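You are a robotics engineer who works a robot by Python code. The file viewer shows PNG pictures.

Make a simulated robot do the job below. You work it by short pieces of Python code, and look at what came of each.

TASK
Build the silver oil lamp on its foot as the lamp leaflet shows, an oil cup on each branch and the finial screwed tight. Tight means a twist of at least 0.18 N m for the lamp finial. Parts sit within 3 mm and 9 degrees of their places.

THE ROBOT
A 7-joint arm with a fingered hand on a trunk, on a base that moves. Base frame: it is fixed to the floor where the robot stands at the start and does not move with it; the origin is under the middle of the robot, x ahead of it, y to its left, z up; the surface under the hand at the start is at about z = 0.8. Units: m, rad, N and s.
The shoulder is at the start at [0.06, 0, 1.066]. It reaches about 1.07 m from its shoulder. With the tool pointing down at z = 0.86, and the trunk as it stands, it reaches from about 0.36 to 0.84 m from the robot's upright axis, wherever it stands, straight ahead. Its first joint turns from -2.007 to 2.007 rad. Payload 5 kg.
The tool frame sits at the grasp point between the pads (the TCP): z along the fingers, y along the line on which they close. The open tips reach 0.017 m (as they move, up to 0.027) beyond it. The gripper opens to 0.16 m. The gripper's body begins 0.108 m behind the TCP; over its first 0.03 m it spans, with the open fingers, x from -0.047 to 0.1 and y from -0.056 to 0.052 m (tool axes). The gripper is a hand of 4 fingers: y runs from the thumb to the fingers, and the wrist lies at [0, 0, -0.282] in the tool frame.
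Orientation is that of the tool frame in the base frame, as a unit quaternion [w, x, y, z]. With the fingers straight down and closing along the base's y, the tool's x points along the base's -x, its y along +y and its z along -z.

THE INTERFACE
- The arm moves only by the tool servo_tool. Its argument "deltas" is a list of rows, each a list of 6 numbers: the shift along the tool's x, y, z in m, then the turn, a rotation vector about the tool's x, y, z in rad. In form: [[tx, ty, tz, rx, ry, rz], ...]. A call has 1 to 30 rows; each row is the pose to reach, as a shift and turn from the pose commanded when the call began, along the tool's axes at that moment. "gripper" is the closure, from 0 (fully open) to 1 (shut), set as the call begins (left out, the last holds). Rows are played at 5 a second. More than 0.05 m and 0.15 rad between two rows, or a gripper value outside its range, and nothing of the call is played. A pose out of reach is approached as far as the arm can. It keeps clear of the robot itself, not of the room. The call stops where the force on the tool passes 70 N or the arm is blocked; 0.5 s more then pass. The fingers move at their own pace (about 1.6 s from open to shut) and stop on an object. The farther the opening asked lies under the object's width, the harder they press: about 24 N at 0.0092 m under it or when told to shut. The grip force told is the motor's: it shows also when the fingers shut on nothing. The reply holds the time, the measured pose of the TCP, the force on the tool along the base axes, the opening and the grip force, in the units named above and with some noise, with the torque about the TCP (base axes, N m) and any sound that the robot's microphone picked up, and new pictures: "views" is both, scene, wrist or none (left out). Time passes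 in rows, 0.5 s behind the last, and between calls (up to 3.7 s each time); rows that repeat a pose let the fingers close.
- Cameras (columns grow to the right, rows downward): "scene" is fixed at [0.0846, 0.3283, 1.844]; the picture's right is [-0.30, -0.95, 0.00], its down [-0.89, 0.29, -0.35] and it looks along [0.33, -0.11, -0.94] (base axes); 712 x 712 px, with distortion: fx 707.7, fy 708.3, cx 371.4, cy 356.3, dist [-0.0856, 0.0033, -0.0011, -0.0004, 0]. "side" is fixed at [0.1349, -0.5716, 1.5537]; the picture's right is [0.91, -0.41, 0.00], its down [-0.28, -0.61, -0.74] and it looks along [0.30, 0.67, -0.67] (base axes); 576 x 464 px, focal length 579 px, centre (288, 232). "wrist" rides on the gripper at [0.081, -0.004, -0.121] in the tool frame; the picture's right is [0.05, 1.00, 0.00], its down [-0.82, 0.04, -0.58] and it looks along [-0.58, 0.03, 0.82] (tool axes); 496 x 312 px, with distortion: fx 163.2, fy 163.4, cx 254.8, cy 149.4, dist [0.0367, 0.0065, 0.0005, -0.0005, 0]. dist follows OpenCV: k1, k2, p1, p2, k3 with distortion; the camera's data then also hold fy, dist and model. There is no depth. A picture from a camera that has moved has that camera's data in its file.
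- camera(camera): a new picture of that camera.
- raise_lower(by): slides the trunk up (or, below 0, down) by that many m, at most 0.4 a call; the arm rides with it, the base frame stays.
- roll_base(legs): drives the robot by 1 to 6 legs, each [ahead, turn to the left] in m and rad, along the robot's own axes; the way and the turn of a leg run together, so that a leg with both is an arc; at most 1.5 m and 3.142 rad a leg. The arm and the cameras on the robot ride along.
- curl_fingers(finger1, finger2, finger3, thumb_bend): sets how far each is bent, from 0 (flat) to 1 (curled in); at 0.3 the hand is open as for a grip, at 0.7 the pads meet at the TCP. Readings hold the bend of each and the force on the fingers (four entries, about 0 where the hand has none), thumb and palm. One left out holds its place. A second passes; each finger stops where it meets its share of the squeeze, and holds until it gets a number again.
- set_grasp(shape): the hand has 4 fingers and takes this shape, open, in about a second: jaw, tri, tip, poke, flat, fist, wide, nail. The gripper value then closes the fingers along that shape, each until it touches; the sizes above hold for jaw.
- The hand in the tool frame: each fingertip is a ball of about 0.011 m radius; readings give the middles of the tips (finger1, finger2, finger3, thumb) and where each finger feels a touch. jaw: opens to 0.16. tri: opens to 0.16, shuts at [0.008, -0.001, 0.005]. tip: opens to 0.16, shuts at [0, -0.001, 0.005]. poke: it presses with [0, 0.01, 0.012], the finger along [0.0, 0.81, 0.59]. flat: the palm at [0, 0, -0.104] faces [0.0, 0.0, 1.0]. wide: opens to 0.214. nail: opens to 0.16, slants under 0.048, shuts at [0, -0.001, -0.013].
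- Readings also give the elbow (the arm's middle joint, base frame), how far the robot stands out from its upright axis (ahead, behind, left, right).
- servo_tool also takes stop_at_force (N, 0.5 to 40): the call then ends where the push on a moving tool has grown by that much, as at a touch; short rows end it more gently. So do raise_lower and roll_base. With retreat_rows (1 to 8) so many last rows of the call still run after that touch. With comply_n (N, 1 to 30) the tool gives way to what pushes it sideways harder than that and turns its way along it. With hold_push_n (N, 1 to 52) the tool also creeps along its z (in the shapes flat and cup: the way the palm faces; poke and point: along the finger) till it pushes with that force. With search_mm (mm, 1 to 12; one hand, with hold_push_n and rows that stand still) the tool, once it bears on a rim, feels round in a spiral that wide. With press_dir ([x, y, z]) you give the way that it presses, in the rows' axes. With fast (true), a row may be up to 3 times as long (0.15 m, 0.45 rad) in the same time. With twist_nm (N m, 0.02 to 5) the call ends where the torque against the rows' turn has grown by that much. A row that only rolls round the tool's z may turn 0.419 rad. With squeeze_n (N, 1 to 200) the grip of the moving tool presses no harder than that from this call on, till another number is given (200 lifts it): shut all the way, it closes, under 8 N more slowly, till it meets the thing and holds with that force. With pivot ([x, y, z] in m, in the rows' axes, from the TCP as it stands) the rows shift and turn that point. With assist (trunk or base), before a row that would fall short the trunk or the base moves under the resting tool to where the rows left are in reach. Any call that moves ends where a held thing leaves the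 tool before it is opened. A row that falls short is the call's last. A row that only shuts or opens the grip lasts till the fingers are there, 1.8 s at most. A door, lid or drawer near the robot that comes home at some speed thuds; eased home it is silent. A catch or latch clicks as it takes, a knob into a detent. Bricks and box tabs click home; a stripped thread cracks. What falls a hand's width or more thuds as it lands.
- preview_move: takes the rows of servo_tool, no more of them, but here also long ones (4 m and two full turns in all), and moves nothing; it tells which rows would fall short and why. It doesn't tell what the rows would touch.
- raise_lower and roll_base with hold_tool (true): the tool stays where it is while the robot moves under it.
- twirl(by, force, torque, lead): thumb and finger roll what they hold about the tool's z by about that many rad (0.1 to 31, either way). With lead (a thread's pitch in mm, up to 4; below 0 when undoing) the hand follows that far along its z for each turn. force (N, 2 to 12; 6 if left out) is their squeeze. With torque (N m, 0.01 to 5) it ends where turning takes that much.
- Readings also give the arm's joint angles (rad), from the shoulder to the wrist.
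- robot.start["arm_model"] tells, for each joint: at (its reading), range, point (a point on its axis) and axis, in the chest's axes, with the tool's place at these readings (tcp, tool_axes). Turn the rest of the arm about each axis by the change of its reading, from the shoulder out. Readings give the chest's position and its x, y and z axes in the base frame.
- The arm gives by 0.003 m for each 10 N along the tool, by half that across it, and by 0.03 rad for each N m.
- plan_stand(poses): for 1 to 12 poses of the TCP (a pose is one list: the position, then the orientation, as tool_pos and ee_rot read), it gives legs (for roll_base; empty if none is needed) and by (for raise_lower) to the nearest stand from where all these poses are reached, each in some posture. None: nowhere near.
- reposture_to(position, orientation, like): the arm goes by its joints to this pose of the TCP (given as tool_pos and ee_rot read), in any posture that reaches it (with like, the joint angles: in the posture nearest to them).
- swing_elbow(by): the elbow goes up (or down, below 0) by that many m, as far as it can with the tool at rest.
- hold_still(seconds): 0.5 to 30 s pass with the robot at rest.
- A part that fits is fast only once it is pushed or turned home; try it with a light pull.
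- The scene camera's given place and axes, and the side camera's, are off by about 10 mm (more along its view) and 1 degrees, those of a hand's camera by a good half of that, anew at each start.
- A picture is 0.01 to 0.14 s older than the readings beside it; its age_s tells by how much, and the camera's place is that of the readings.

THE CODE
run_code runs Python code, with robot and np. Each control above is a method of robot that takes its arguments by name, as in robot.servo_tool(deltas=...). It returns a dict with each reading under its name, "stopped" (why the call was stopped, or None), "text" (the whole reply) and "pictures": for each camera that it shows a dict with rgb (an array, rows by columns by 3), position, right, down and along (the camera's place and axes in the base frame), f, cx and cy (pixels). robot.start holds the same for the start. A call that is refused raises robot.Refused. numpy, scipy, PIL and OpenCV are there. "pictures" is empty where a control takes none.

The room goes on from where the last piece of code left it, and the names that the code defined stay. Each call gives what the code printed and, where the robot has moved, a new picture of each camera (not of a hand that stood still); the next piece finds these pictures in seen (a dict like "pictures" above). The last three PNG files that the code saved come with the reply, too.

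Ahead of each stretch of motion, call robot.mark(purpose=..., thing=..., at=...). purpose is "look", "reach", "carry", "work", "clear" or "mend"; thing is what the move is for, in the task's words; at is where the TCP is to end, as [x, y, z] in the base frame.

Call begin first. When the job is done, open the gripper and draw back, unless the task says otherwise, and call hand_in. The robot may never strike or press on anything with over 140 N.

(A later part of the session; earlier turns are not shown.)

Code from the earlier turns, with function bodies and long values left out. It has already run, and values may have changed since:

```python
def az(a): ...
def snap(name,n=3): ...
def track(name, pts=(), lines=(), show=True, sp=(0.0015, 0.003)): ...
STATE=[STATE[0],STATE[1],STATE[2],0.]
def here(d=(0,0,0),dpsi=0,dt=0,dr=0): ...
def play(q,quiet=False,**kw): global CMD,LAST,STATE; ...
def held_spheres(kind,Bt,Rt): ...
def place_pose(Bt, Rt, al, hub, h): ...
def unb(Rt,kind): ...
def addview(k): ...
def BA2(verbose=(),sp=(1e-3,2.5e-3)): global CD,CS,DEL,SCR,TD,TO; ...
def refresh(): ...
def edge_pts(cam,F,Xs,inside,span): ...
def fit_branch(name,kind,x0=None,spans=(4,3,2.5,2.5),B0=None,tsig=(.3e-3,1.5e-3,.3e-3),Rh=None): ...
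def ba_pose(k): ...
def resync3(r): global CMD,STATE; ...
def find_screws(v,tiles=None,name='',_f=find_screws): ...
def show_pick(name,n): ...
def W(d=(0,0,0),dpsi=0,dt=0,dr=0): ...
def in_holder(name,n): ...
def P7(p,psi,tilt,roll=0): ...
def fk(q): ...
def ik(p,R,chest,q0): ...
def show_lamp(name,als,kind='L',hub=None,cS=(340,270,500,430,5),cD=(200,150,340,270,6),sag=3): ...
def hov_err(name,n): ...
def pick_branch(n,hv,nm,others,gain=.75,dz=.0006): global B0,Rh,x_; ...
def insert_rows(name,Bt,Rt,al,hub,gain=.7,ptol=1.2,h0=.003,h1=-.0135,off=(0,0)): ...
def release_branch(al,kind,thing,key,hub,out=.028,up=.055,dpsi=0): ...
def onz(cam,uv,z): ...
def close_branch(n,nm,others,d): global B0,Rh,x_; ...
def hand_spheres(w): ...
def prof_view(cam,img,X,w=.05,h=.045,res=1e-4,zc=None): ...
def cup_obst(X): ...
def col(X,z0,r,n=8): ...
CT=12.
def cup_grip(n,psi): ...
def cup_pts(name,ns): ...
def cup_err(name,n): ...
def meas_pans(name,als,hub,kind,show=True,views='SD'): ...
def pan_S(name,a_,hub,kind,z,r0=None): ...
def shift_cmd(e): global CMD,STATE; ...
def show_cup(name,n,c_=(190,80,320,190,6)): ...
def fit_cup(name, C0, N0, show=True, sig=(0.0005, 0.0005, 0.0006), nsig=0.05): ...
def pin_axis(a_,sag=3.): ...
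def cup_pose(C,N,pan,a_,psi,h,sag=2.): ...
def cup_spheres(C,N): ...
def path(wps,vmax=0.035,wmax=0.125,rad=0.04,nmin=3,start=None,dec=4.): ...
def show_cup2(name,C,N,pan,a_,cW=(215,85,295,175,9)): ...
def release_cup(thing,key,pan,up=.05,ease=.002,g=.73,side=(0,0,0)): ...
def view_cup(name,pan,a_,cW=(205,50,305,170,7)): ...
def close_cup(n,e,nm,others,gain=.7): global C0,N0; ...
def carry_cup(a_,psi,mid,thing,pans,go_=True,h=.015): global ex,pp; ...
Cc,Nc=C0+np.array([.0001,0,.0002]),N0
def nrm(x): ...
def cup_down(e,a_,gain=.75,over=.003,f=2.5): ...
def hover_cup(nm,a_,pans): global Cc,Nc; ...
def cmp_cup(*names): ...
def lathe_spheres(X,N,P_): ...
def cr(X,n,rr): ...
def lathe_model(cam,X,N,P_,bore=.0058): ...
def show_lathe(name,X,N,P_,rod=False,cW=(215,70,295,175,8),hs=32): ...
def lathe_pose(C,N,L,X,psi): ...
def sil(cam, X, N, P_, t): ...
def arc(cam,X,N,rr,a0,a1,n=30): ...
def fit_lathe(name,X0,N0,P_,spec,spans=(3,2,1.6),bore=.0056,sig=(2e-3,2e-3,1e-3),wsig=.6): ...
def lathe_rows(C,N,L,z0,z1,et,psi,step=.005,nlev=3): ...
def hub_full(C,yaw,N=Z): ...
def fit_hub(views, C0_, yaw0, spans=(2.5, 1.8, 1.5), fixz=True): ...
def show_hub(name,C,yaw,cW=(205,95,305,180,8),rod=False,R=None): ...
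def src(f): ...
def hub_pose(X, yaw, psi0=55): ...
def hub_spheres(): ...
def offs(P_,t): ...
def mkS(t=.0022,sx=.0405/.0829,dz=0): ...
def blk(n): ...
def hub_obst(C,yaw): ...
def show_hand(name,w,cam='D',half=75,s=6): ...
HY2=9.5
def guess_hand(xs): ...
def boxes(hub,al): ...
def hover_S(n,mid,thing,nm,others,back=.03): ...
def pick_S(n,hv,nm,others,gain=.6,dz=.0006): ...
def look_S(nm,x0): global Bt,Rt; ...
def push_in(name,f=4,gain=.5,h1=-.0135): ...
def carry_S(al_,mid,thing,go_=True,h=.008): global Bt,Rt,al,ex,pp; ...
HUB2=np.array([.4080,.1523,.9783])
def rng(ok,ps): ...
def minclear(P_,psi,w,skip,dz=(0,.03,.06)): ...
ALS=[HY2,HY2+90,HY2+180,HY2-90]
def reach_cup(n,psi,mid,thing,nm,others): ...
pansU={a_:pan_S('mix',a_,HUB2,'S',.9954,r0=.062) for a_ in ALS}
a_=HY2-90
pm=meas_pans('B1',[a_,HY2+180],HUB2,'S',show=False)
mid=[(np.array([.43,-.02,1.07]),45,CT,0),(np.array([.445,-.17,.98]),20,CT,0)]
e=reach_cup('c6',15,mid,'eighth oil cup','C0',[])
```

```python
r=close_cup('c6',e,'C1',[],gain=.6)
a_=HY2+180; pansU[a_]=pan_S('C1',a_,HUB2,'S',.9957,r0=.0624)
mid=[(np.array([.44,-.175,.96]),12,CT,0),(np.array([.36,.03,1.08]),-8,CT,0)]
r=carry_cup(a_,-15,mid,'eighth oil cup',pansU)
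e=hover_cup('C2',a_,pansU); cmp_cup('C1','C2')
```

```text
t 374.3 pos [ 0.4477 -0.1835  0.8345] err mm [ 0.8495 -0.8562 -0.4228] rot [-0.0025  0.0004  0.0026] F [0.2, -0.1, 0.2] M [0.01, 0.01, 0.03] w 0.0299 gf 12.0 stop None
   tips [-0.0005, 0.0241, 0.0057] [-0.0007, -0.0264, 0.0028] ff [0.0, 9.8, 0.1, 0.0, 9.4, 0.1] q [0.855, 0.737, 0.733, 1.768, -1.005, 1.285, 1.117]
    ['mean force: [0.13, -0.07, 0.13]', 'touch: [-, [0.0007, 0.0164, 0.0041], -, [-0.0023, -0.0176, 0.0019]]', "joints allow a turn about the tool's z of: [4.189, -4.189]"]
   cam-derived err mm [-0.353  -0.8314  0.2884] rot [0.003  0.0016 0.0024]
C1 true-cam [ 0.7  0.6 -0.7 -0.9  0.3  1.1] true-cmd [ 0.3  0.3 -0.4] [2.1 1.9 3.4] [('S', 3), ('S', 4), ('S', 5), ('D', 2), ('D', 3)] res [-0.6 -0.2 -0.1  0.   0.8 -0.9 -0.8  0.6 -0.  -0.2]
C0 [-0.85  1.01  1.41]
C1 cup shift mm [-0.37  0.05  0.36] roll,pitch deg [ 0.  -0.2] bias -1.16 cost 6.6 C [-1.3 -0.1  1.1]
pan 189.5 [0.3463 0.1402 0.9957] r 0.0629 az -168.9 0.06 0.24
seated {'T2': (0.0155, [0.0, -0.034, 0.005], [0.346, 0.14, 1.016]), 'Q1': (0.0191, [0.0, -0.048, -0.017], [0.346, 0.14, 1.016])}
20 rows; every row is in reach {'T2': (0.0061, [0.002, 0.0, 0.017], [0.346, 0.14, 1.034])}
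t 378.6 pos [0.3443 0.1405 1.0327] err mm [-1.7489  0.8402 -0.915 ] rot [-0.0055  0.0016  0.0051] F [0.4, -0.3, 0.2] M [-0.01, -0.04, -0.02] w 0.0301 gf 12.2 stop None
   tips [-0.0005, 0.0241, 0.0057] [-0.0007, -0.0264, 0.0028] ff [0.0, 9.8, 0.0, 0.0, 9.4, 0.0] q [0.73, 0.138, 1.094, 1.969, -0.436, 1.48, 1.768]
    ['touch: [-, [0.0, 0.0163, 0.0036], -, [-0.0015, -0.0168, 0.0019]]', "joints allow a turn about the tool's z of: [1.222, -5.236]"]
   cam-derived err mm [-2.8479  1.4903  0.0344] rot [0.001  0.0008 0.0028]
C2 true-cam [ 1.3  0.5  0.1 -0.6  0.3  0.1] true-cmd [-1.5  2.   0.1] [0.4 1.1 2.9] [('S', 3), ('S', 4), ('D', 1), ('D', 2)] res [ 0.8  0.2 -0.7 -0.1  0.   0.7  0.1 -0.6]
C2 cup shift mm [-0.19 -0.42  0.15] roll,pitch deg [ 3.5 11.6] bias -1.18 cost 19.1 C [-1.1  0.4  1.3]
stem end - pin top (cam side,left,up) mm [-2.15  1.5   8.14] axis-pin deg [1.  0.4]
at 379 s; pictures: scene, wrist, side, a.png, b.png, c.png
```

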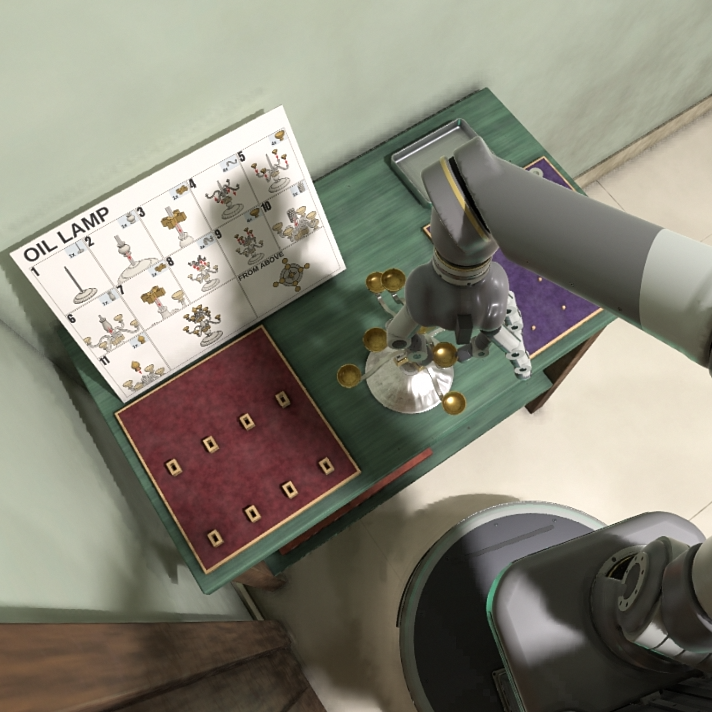

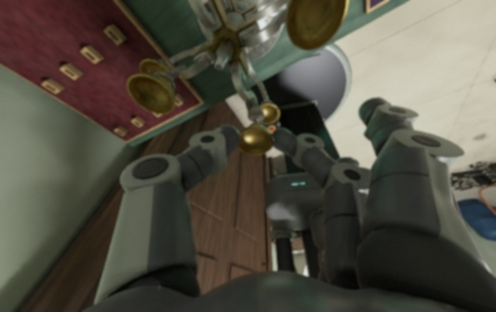

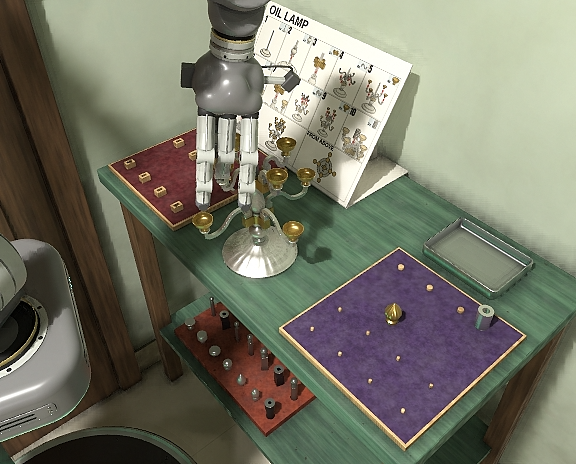

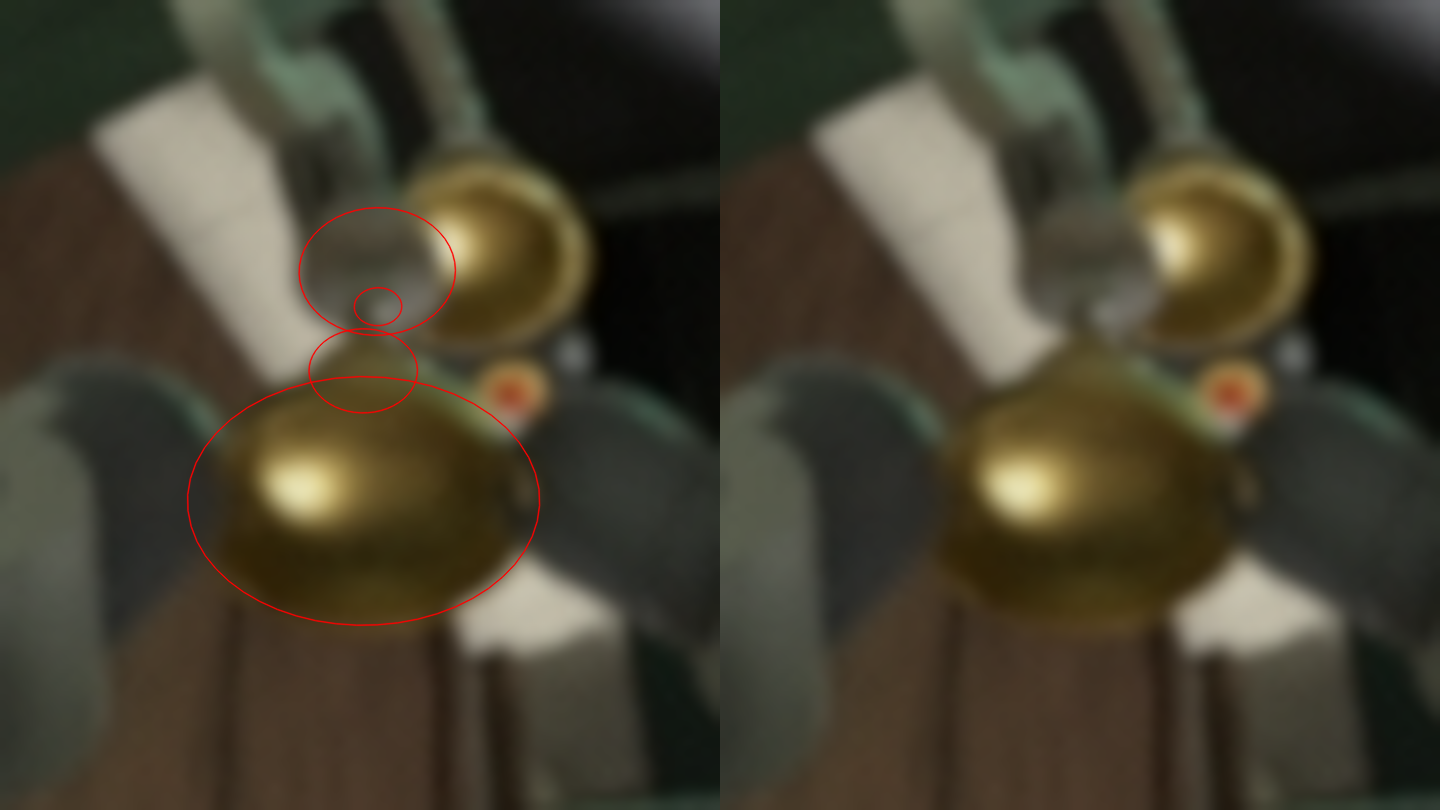

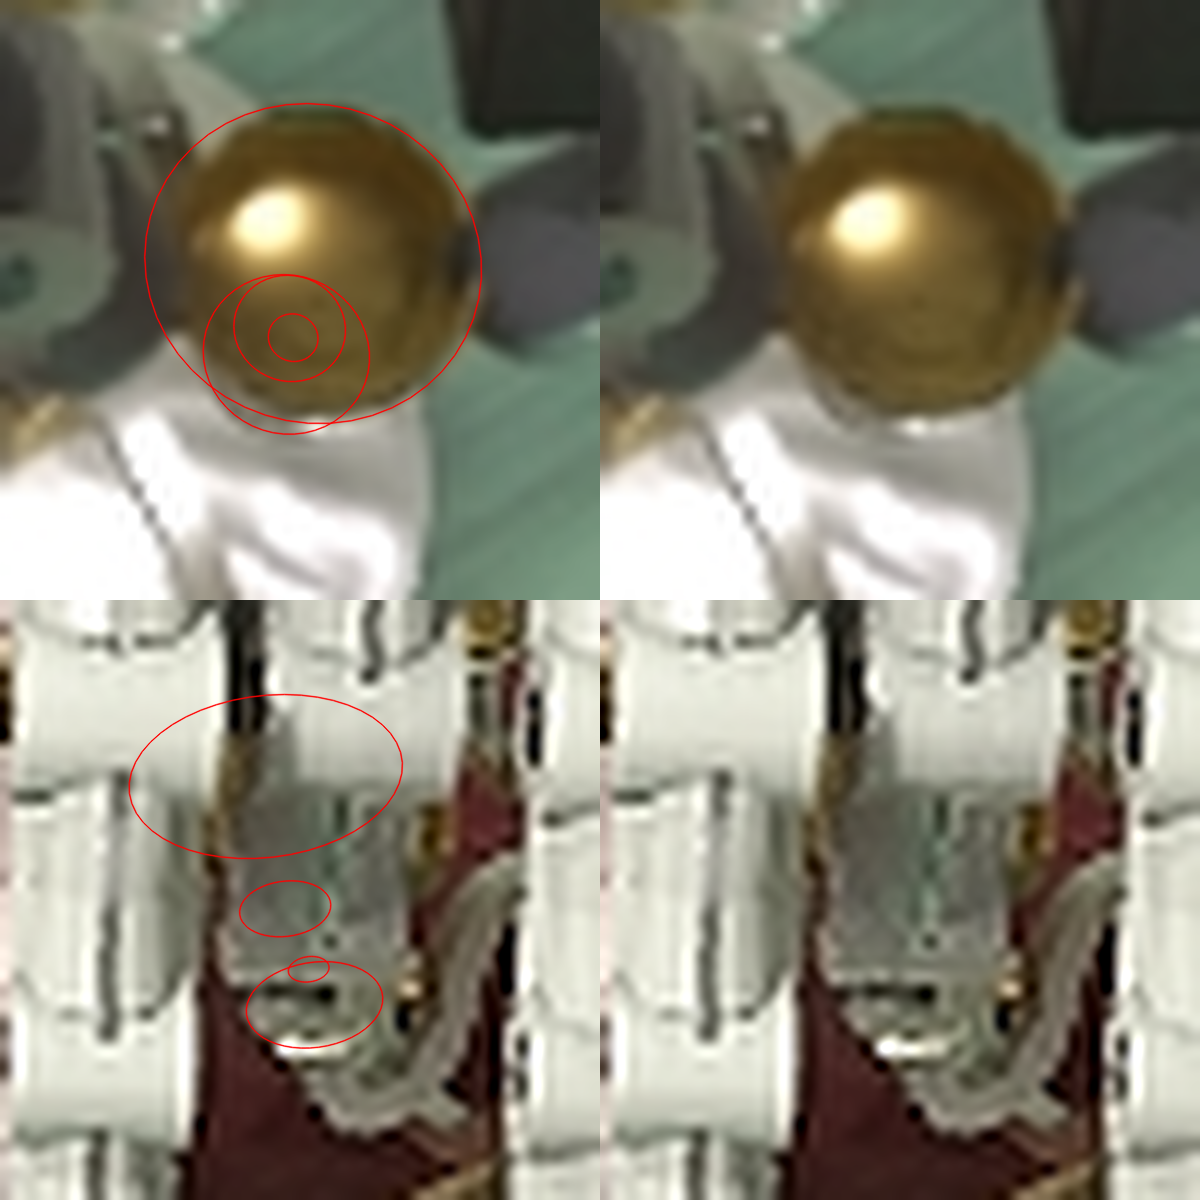

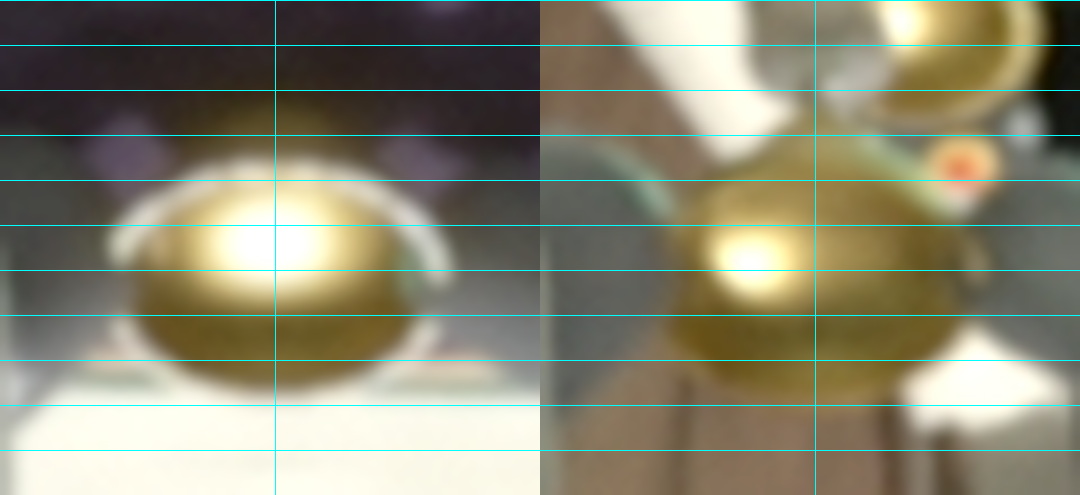

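```python
C0=np.array([-.0012,0,.0012]); Cc=C0.copy(); e=show_cup2('C2',Cc,Nc,pansU[a_],a_)-az(STATE[1]+90)*.0005
A_=pin_axis(a_); lat=e-A_*(e@A_); d=-lat*.65-A_*.0045
r=play([here(d*.6),here(d)])
snap('C3'); track('C3'); e=show_cup2('C3',Cc,Nc,pansU[a_],a_)
```

```text
stem end - pin top (cam side,left,up) mm [-2.46  1.49  8.41] axis-pin deg [1.  0.4]
t 379.2 pos [0.3459 0.139  1.0294] err mm [-1.4724  0.3864  0.2318] rot [-0.0055  0.0016  0.0051] F [0.8, 0.6, -0.7] M [0.02, 0.0, 0.0] w 0.0301 gf 11.6 stop None
   tips [-0.0005, 0.0241, 0.0057] [-0.0007, -0.0264, 0.0028] ff [0.0, 9.8, 0.1, 0.0, 9.4, 0.0] q [0.726, 0.148, 1.089, 1.97, -0.442, 1.47, 1.775]
    ['touch: [-, [0.0009, 0.0167, 0.0036], -, [-0.0017, -0.0167, 0.0013]]', "joints allow a turn about the tool's z of: [1.222, -5.236]"]
   cam-derived err mm [-1.3889  0.4995 -0.877 ] rot [ 0.0019 -0.001   0.0031]
C3 true-cam [ 0.6  0.7  1.7 -0.8  0.   0.3] true-cmd [-0.8  1.2  0.8] [ 1.1 -1.   3.4] [('S', 3), ('S', 4), ('D', 1), ('D', 2)] res [ 0.5  0.  -0.5 -0.2 -0.2  0.7  0.  -0.3]
stem end - pin top (cam side,left,up) mm [0.06 0.23 4.63] axis-pin deg [0.9 0.3]
at 379 s; pictures: scene, wrist, side, a.png, b.png
```

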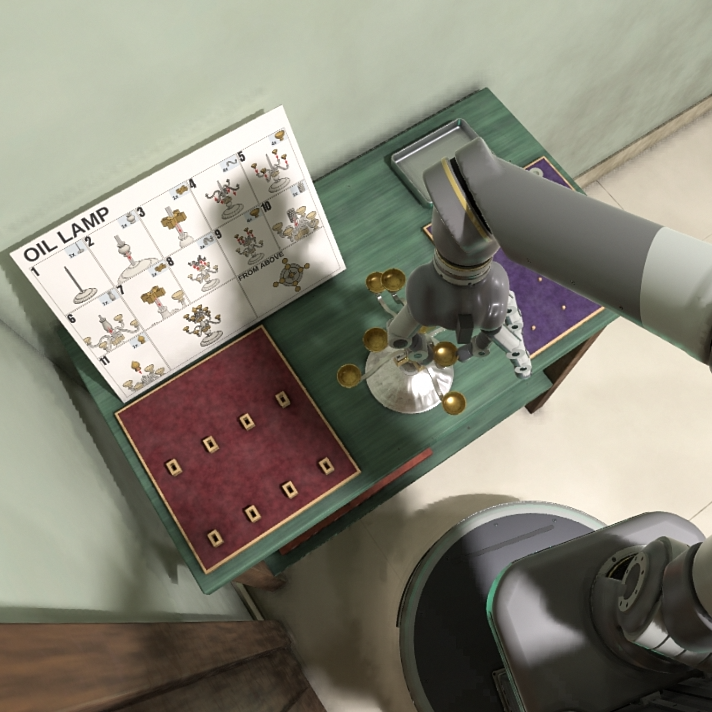

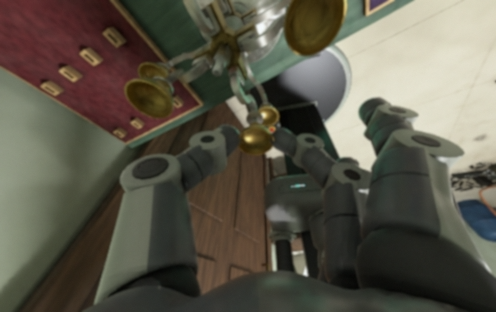

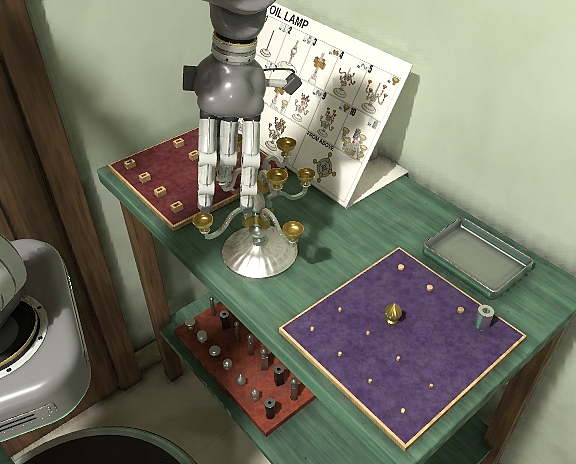

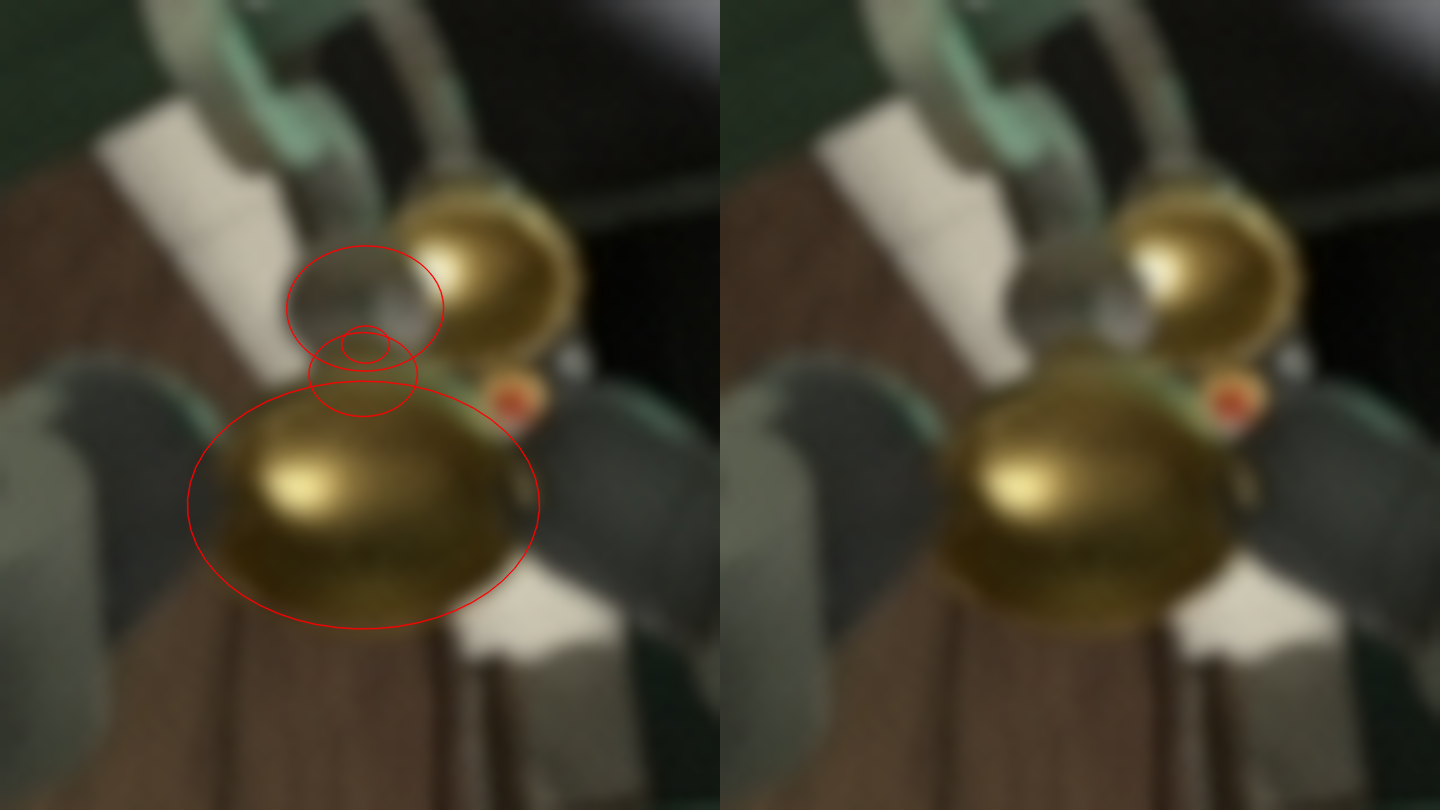

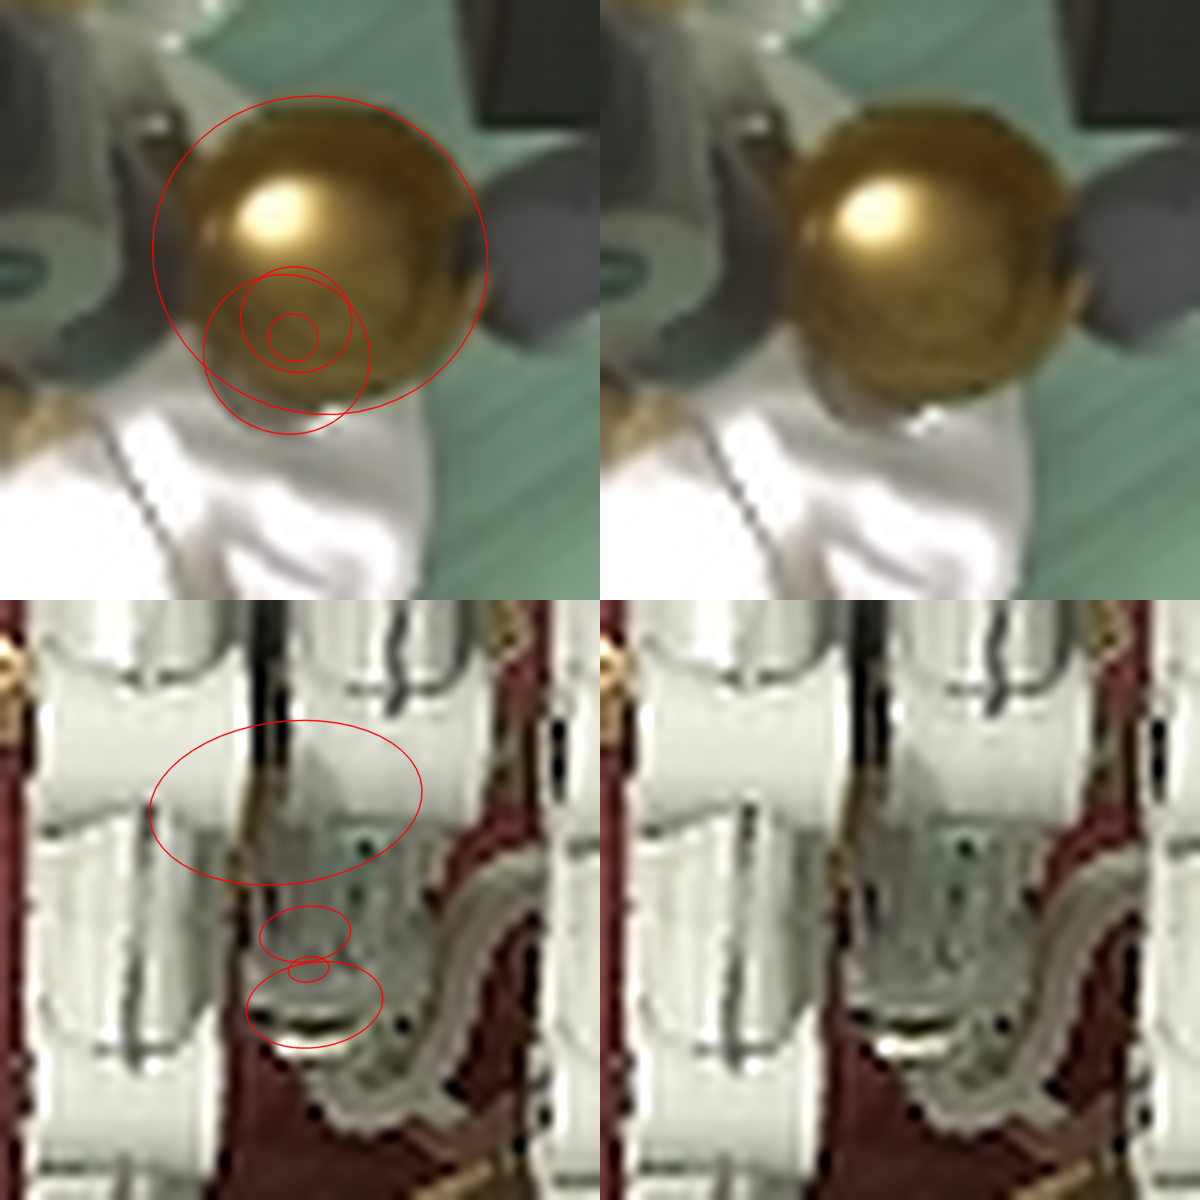

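```python
e2=e-az(STATE[1]+90)*.0007-az(STATE[1])*.0007
r=cup_down(e2,a_,gain=.7,over=.0025)
snap('C4'); track('C4'); e=show_cup2('C4',Cc,Nc,pansU[a_],a_)
```

```text
t 381.0 pos [0.3473 0.1403 1.0153] err mm [-1.1496  1.3916  0.2581] rot [-0.0038 -0.0006  0.0049] F [1.2, -0.4, 0.0] M [-0.01, -0.01, 0.0] w 0.029 gf 11.7 stop stopped in row 5: the force on the tool changed by as much as was asked; the commanded pose now lies on the row's line, as far along as the tool got
   tips [0.0002, 0.0222, 0.0053] [0.0003, -0.0257, 0.0035] ff [0.0, 10.0, 0.1, 0.1, 10.1, 0.1] q [0.703, 0.175, 1.077, 1.99, -0.449, 1.428, 1.812]
    ['touch: [-, [-0.0006, 0.015, 0.0031], -, [-0.0014, -0.0158, 0.0032]]', "joints allow a turn about the tool's z of: [1.222, -5.411]", "stopped in row 5: the force on the tool changed by as much as was asked; the commanded pose now lies on the row's line, as far along as the tool got"]
   cam-derived err mm [-0.7975  1.9433  1.3969] rot [-0.0003 -0.001   0.0045]
C4 true-cam [ 0.3 -1.1 -0.3  0.7  0.6 -0.1] true-cmd [-0.4  0.9 -0.3] [ 0.4 -0.4  4.4] [('S', 3), ('S', 4), ('D', 1), ('D', 2)] res [ 0.1  0.4 -0.2 -0.1  0.6 -0.3 -0.4  0.1]
stem end - pin top (cam side,left,up) mm [ 1.39  0.56 -9.19] axis-pin deg [0.9 0.4]
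at 381 s; pictures: scene, wrist, side, a.png, b.png
```

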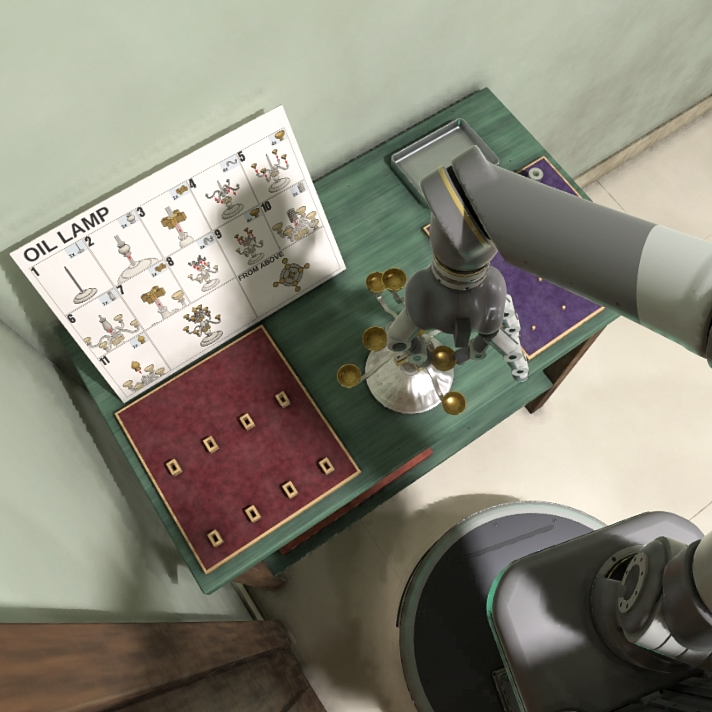

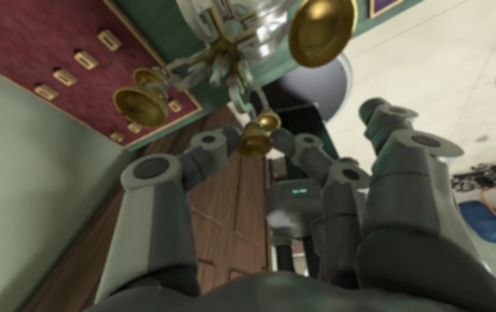

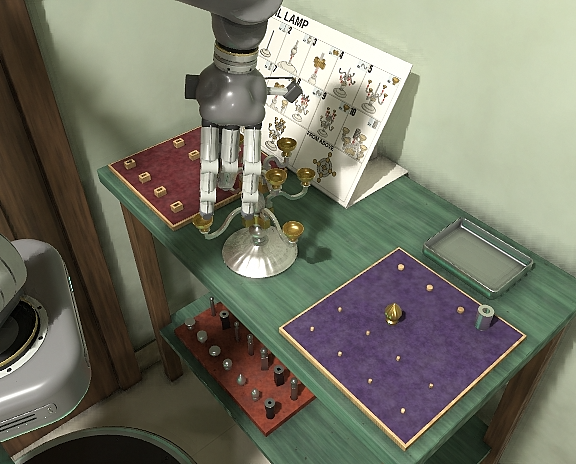

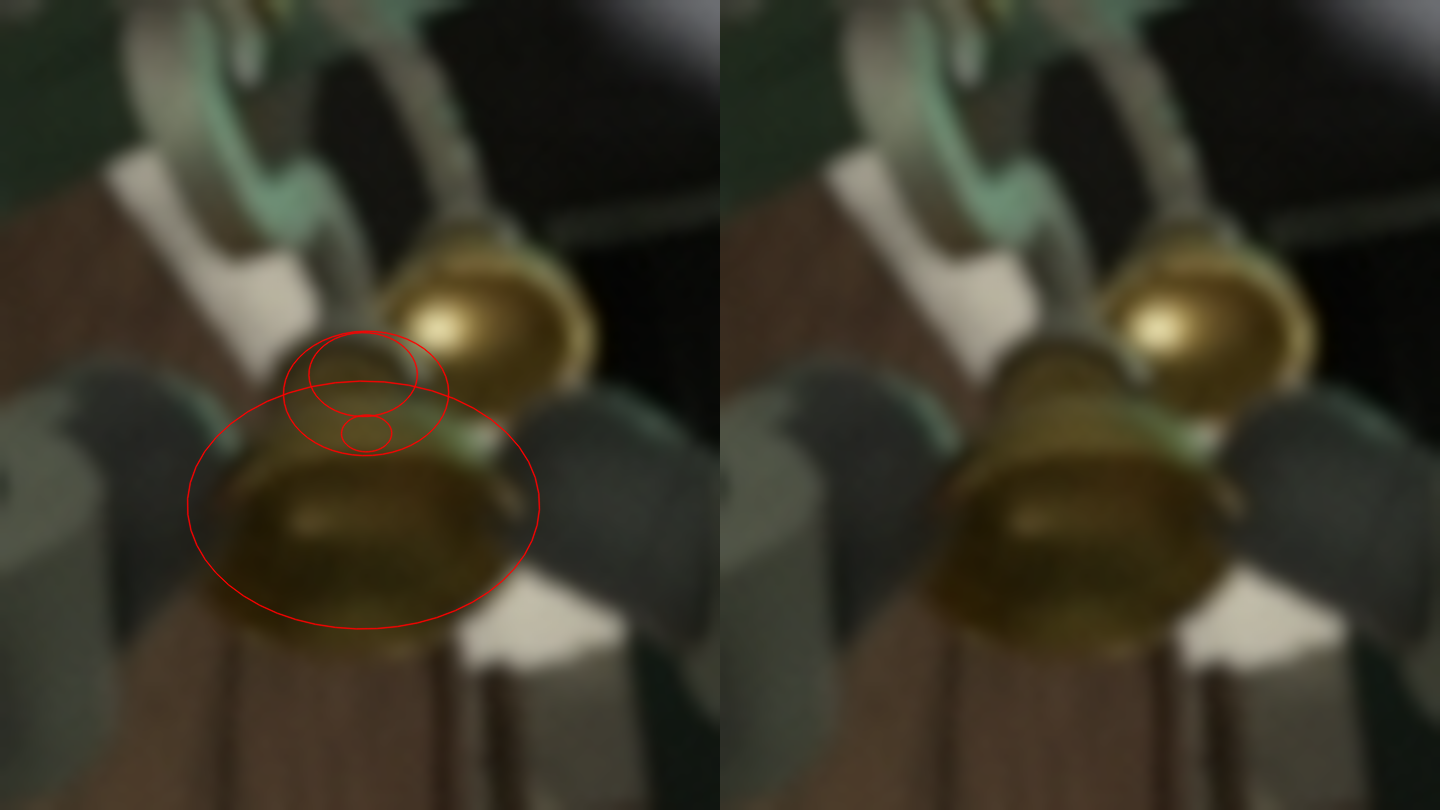

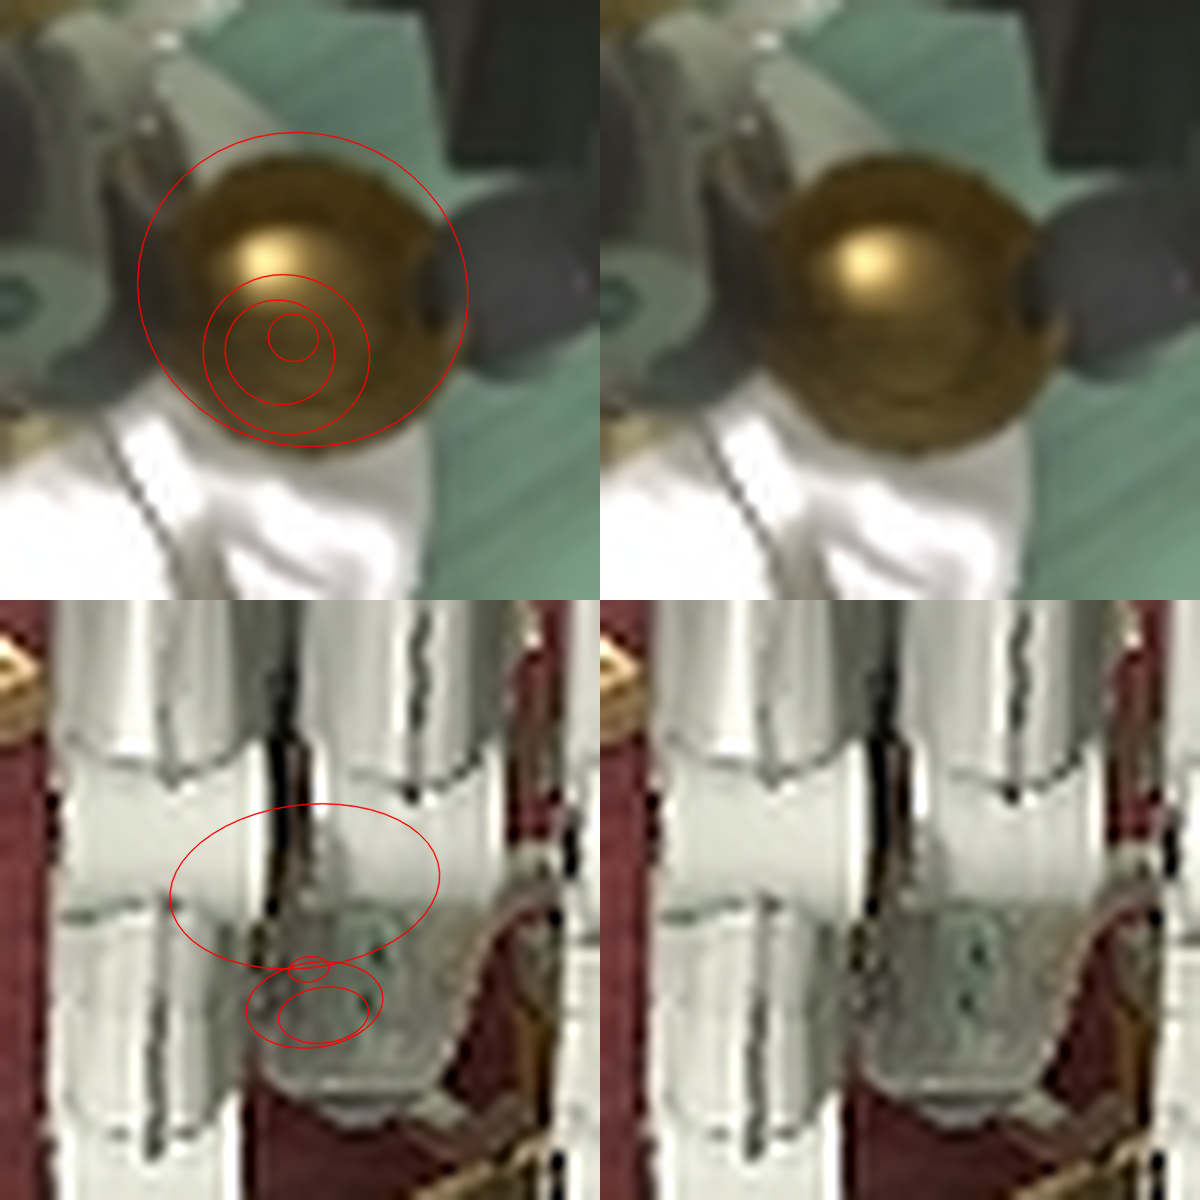

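```python
release_cup('eighth oil cup','Q2',pansU[a_],up=.055,ease=.001)
snap('C5'); track('C5'); view_cup('C5',pansU[a_],a_)
```

```text
7 rows; every row is in reach {'T2': (0.0165, [0.0, -0.034, 0.005], [0.348, 0.139, 1.017]), 'Q1': (0.0189, [0.0, -0.048, -0.017], [0.348, 0.139, 1.017])}
t 382.8 pos [0.3474 0.1387 1.0708] err mm [-0.9763 -0.1961 -0.6594] rot [-0.0038 -0.0006  0.0049] F [0.2, 0.1, 0.0] M [-0.01, 0.01, 0.05] w 0.0437 gf 0.1 stop None
   tips [0.0006, 0.0319, 0.0063] [0.0001, -0.0353, 0.0041] ff [0.1, 0.1, 0.0, 0.0, 0.0, 0.0] q [0.737, 0.084, 1.072, 1.897, -0.438, 1.604, 1.676]
    ["joints allow a turn about the tool's z of: [1.222, -5.236]"]
   cam-derived err mm [-1.4866 -0.1044  0.2873] rot [0.0011 0.0007 0.0036]
C5 true-cam [ 0.3  0.6 -0.2 -0.1  0.3 -0.6] true-cmd [-1.2  0.5  0.1] [1.1 1.1 3. ] [('S', 3), ('S', 4), ('D', 1), ('D', 2)] res [ 0.1  0.6  0.1  0.3  0.6 -0.1  0.5 -0.4]
at 383 s; pictures: scene, wrist, side, a.png, b.png
```

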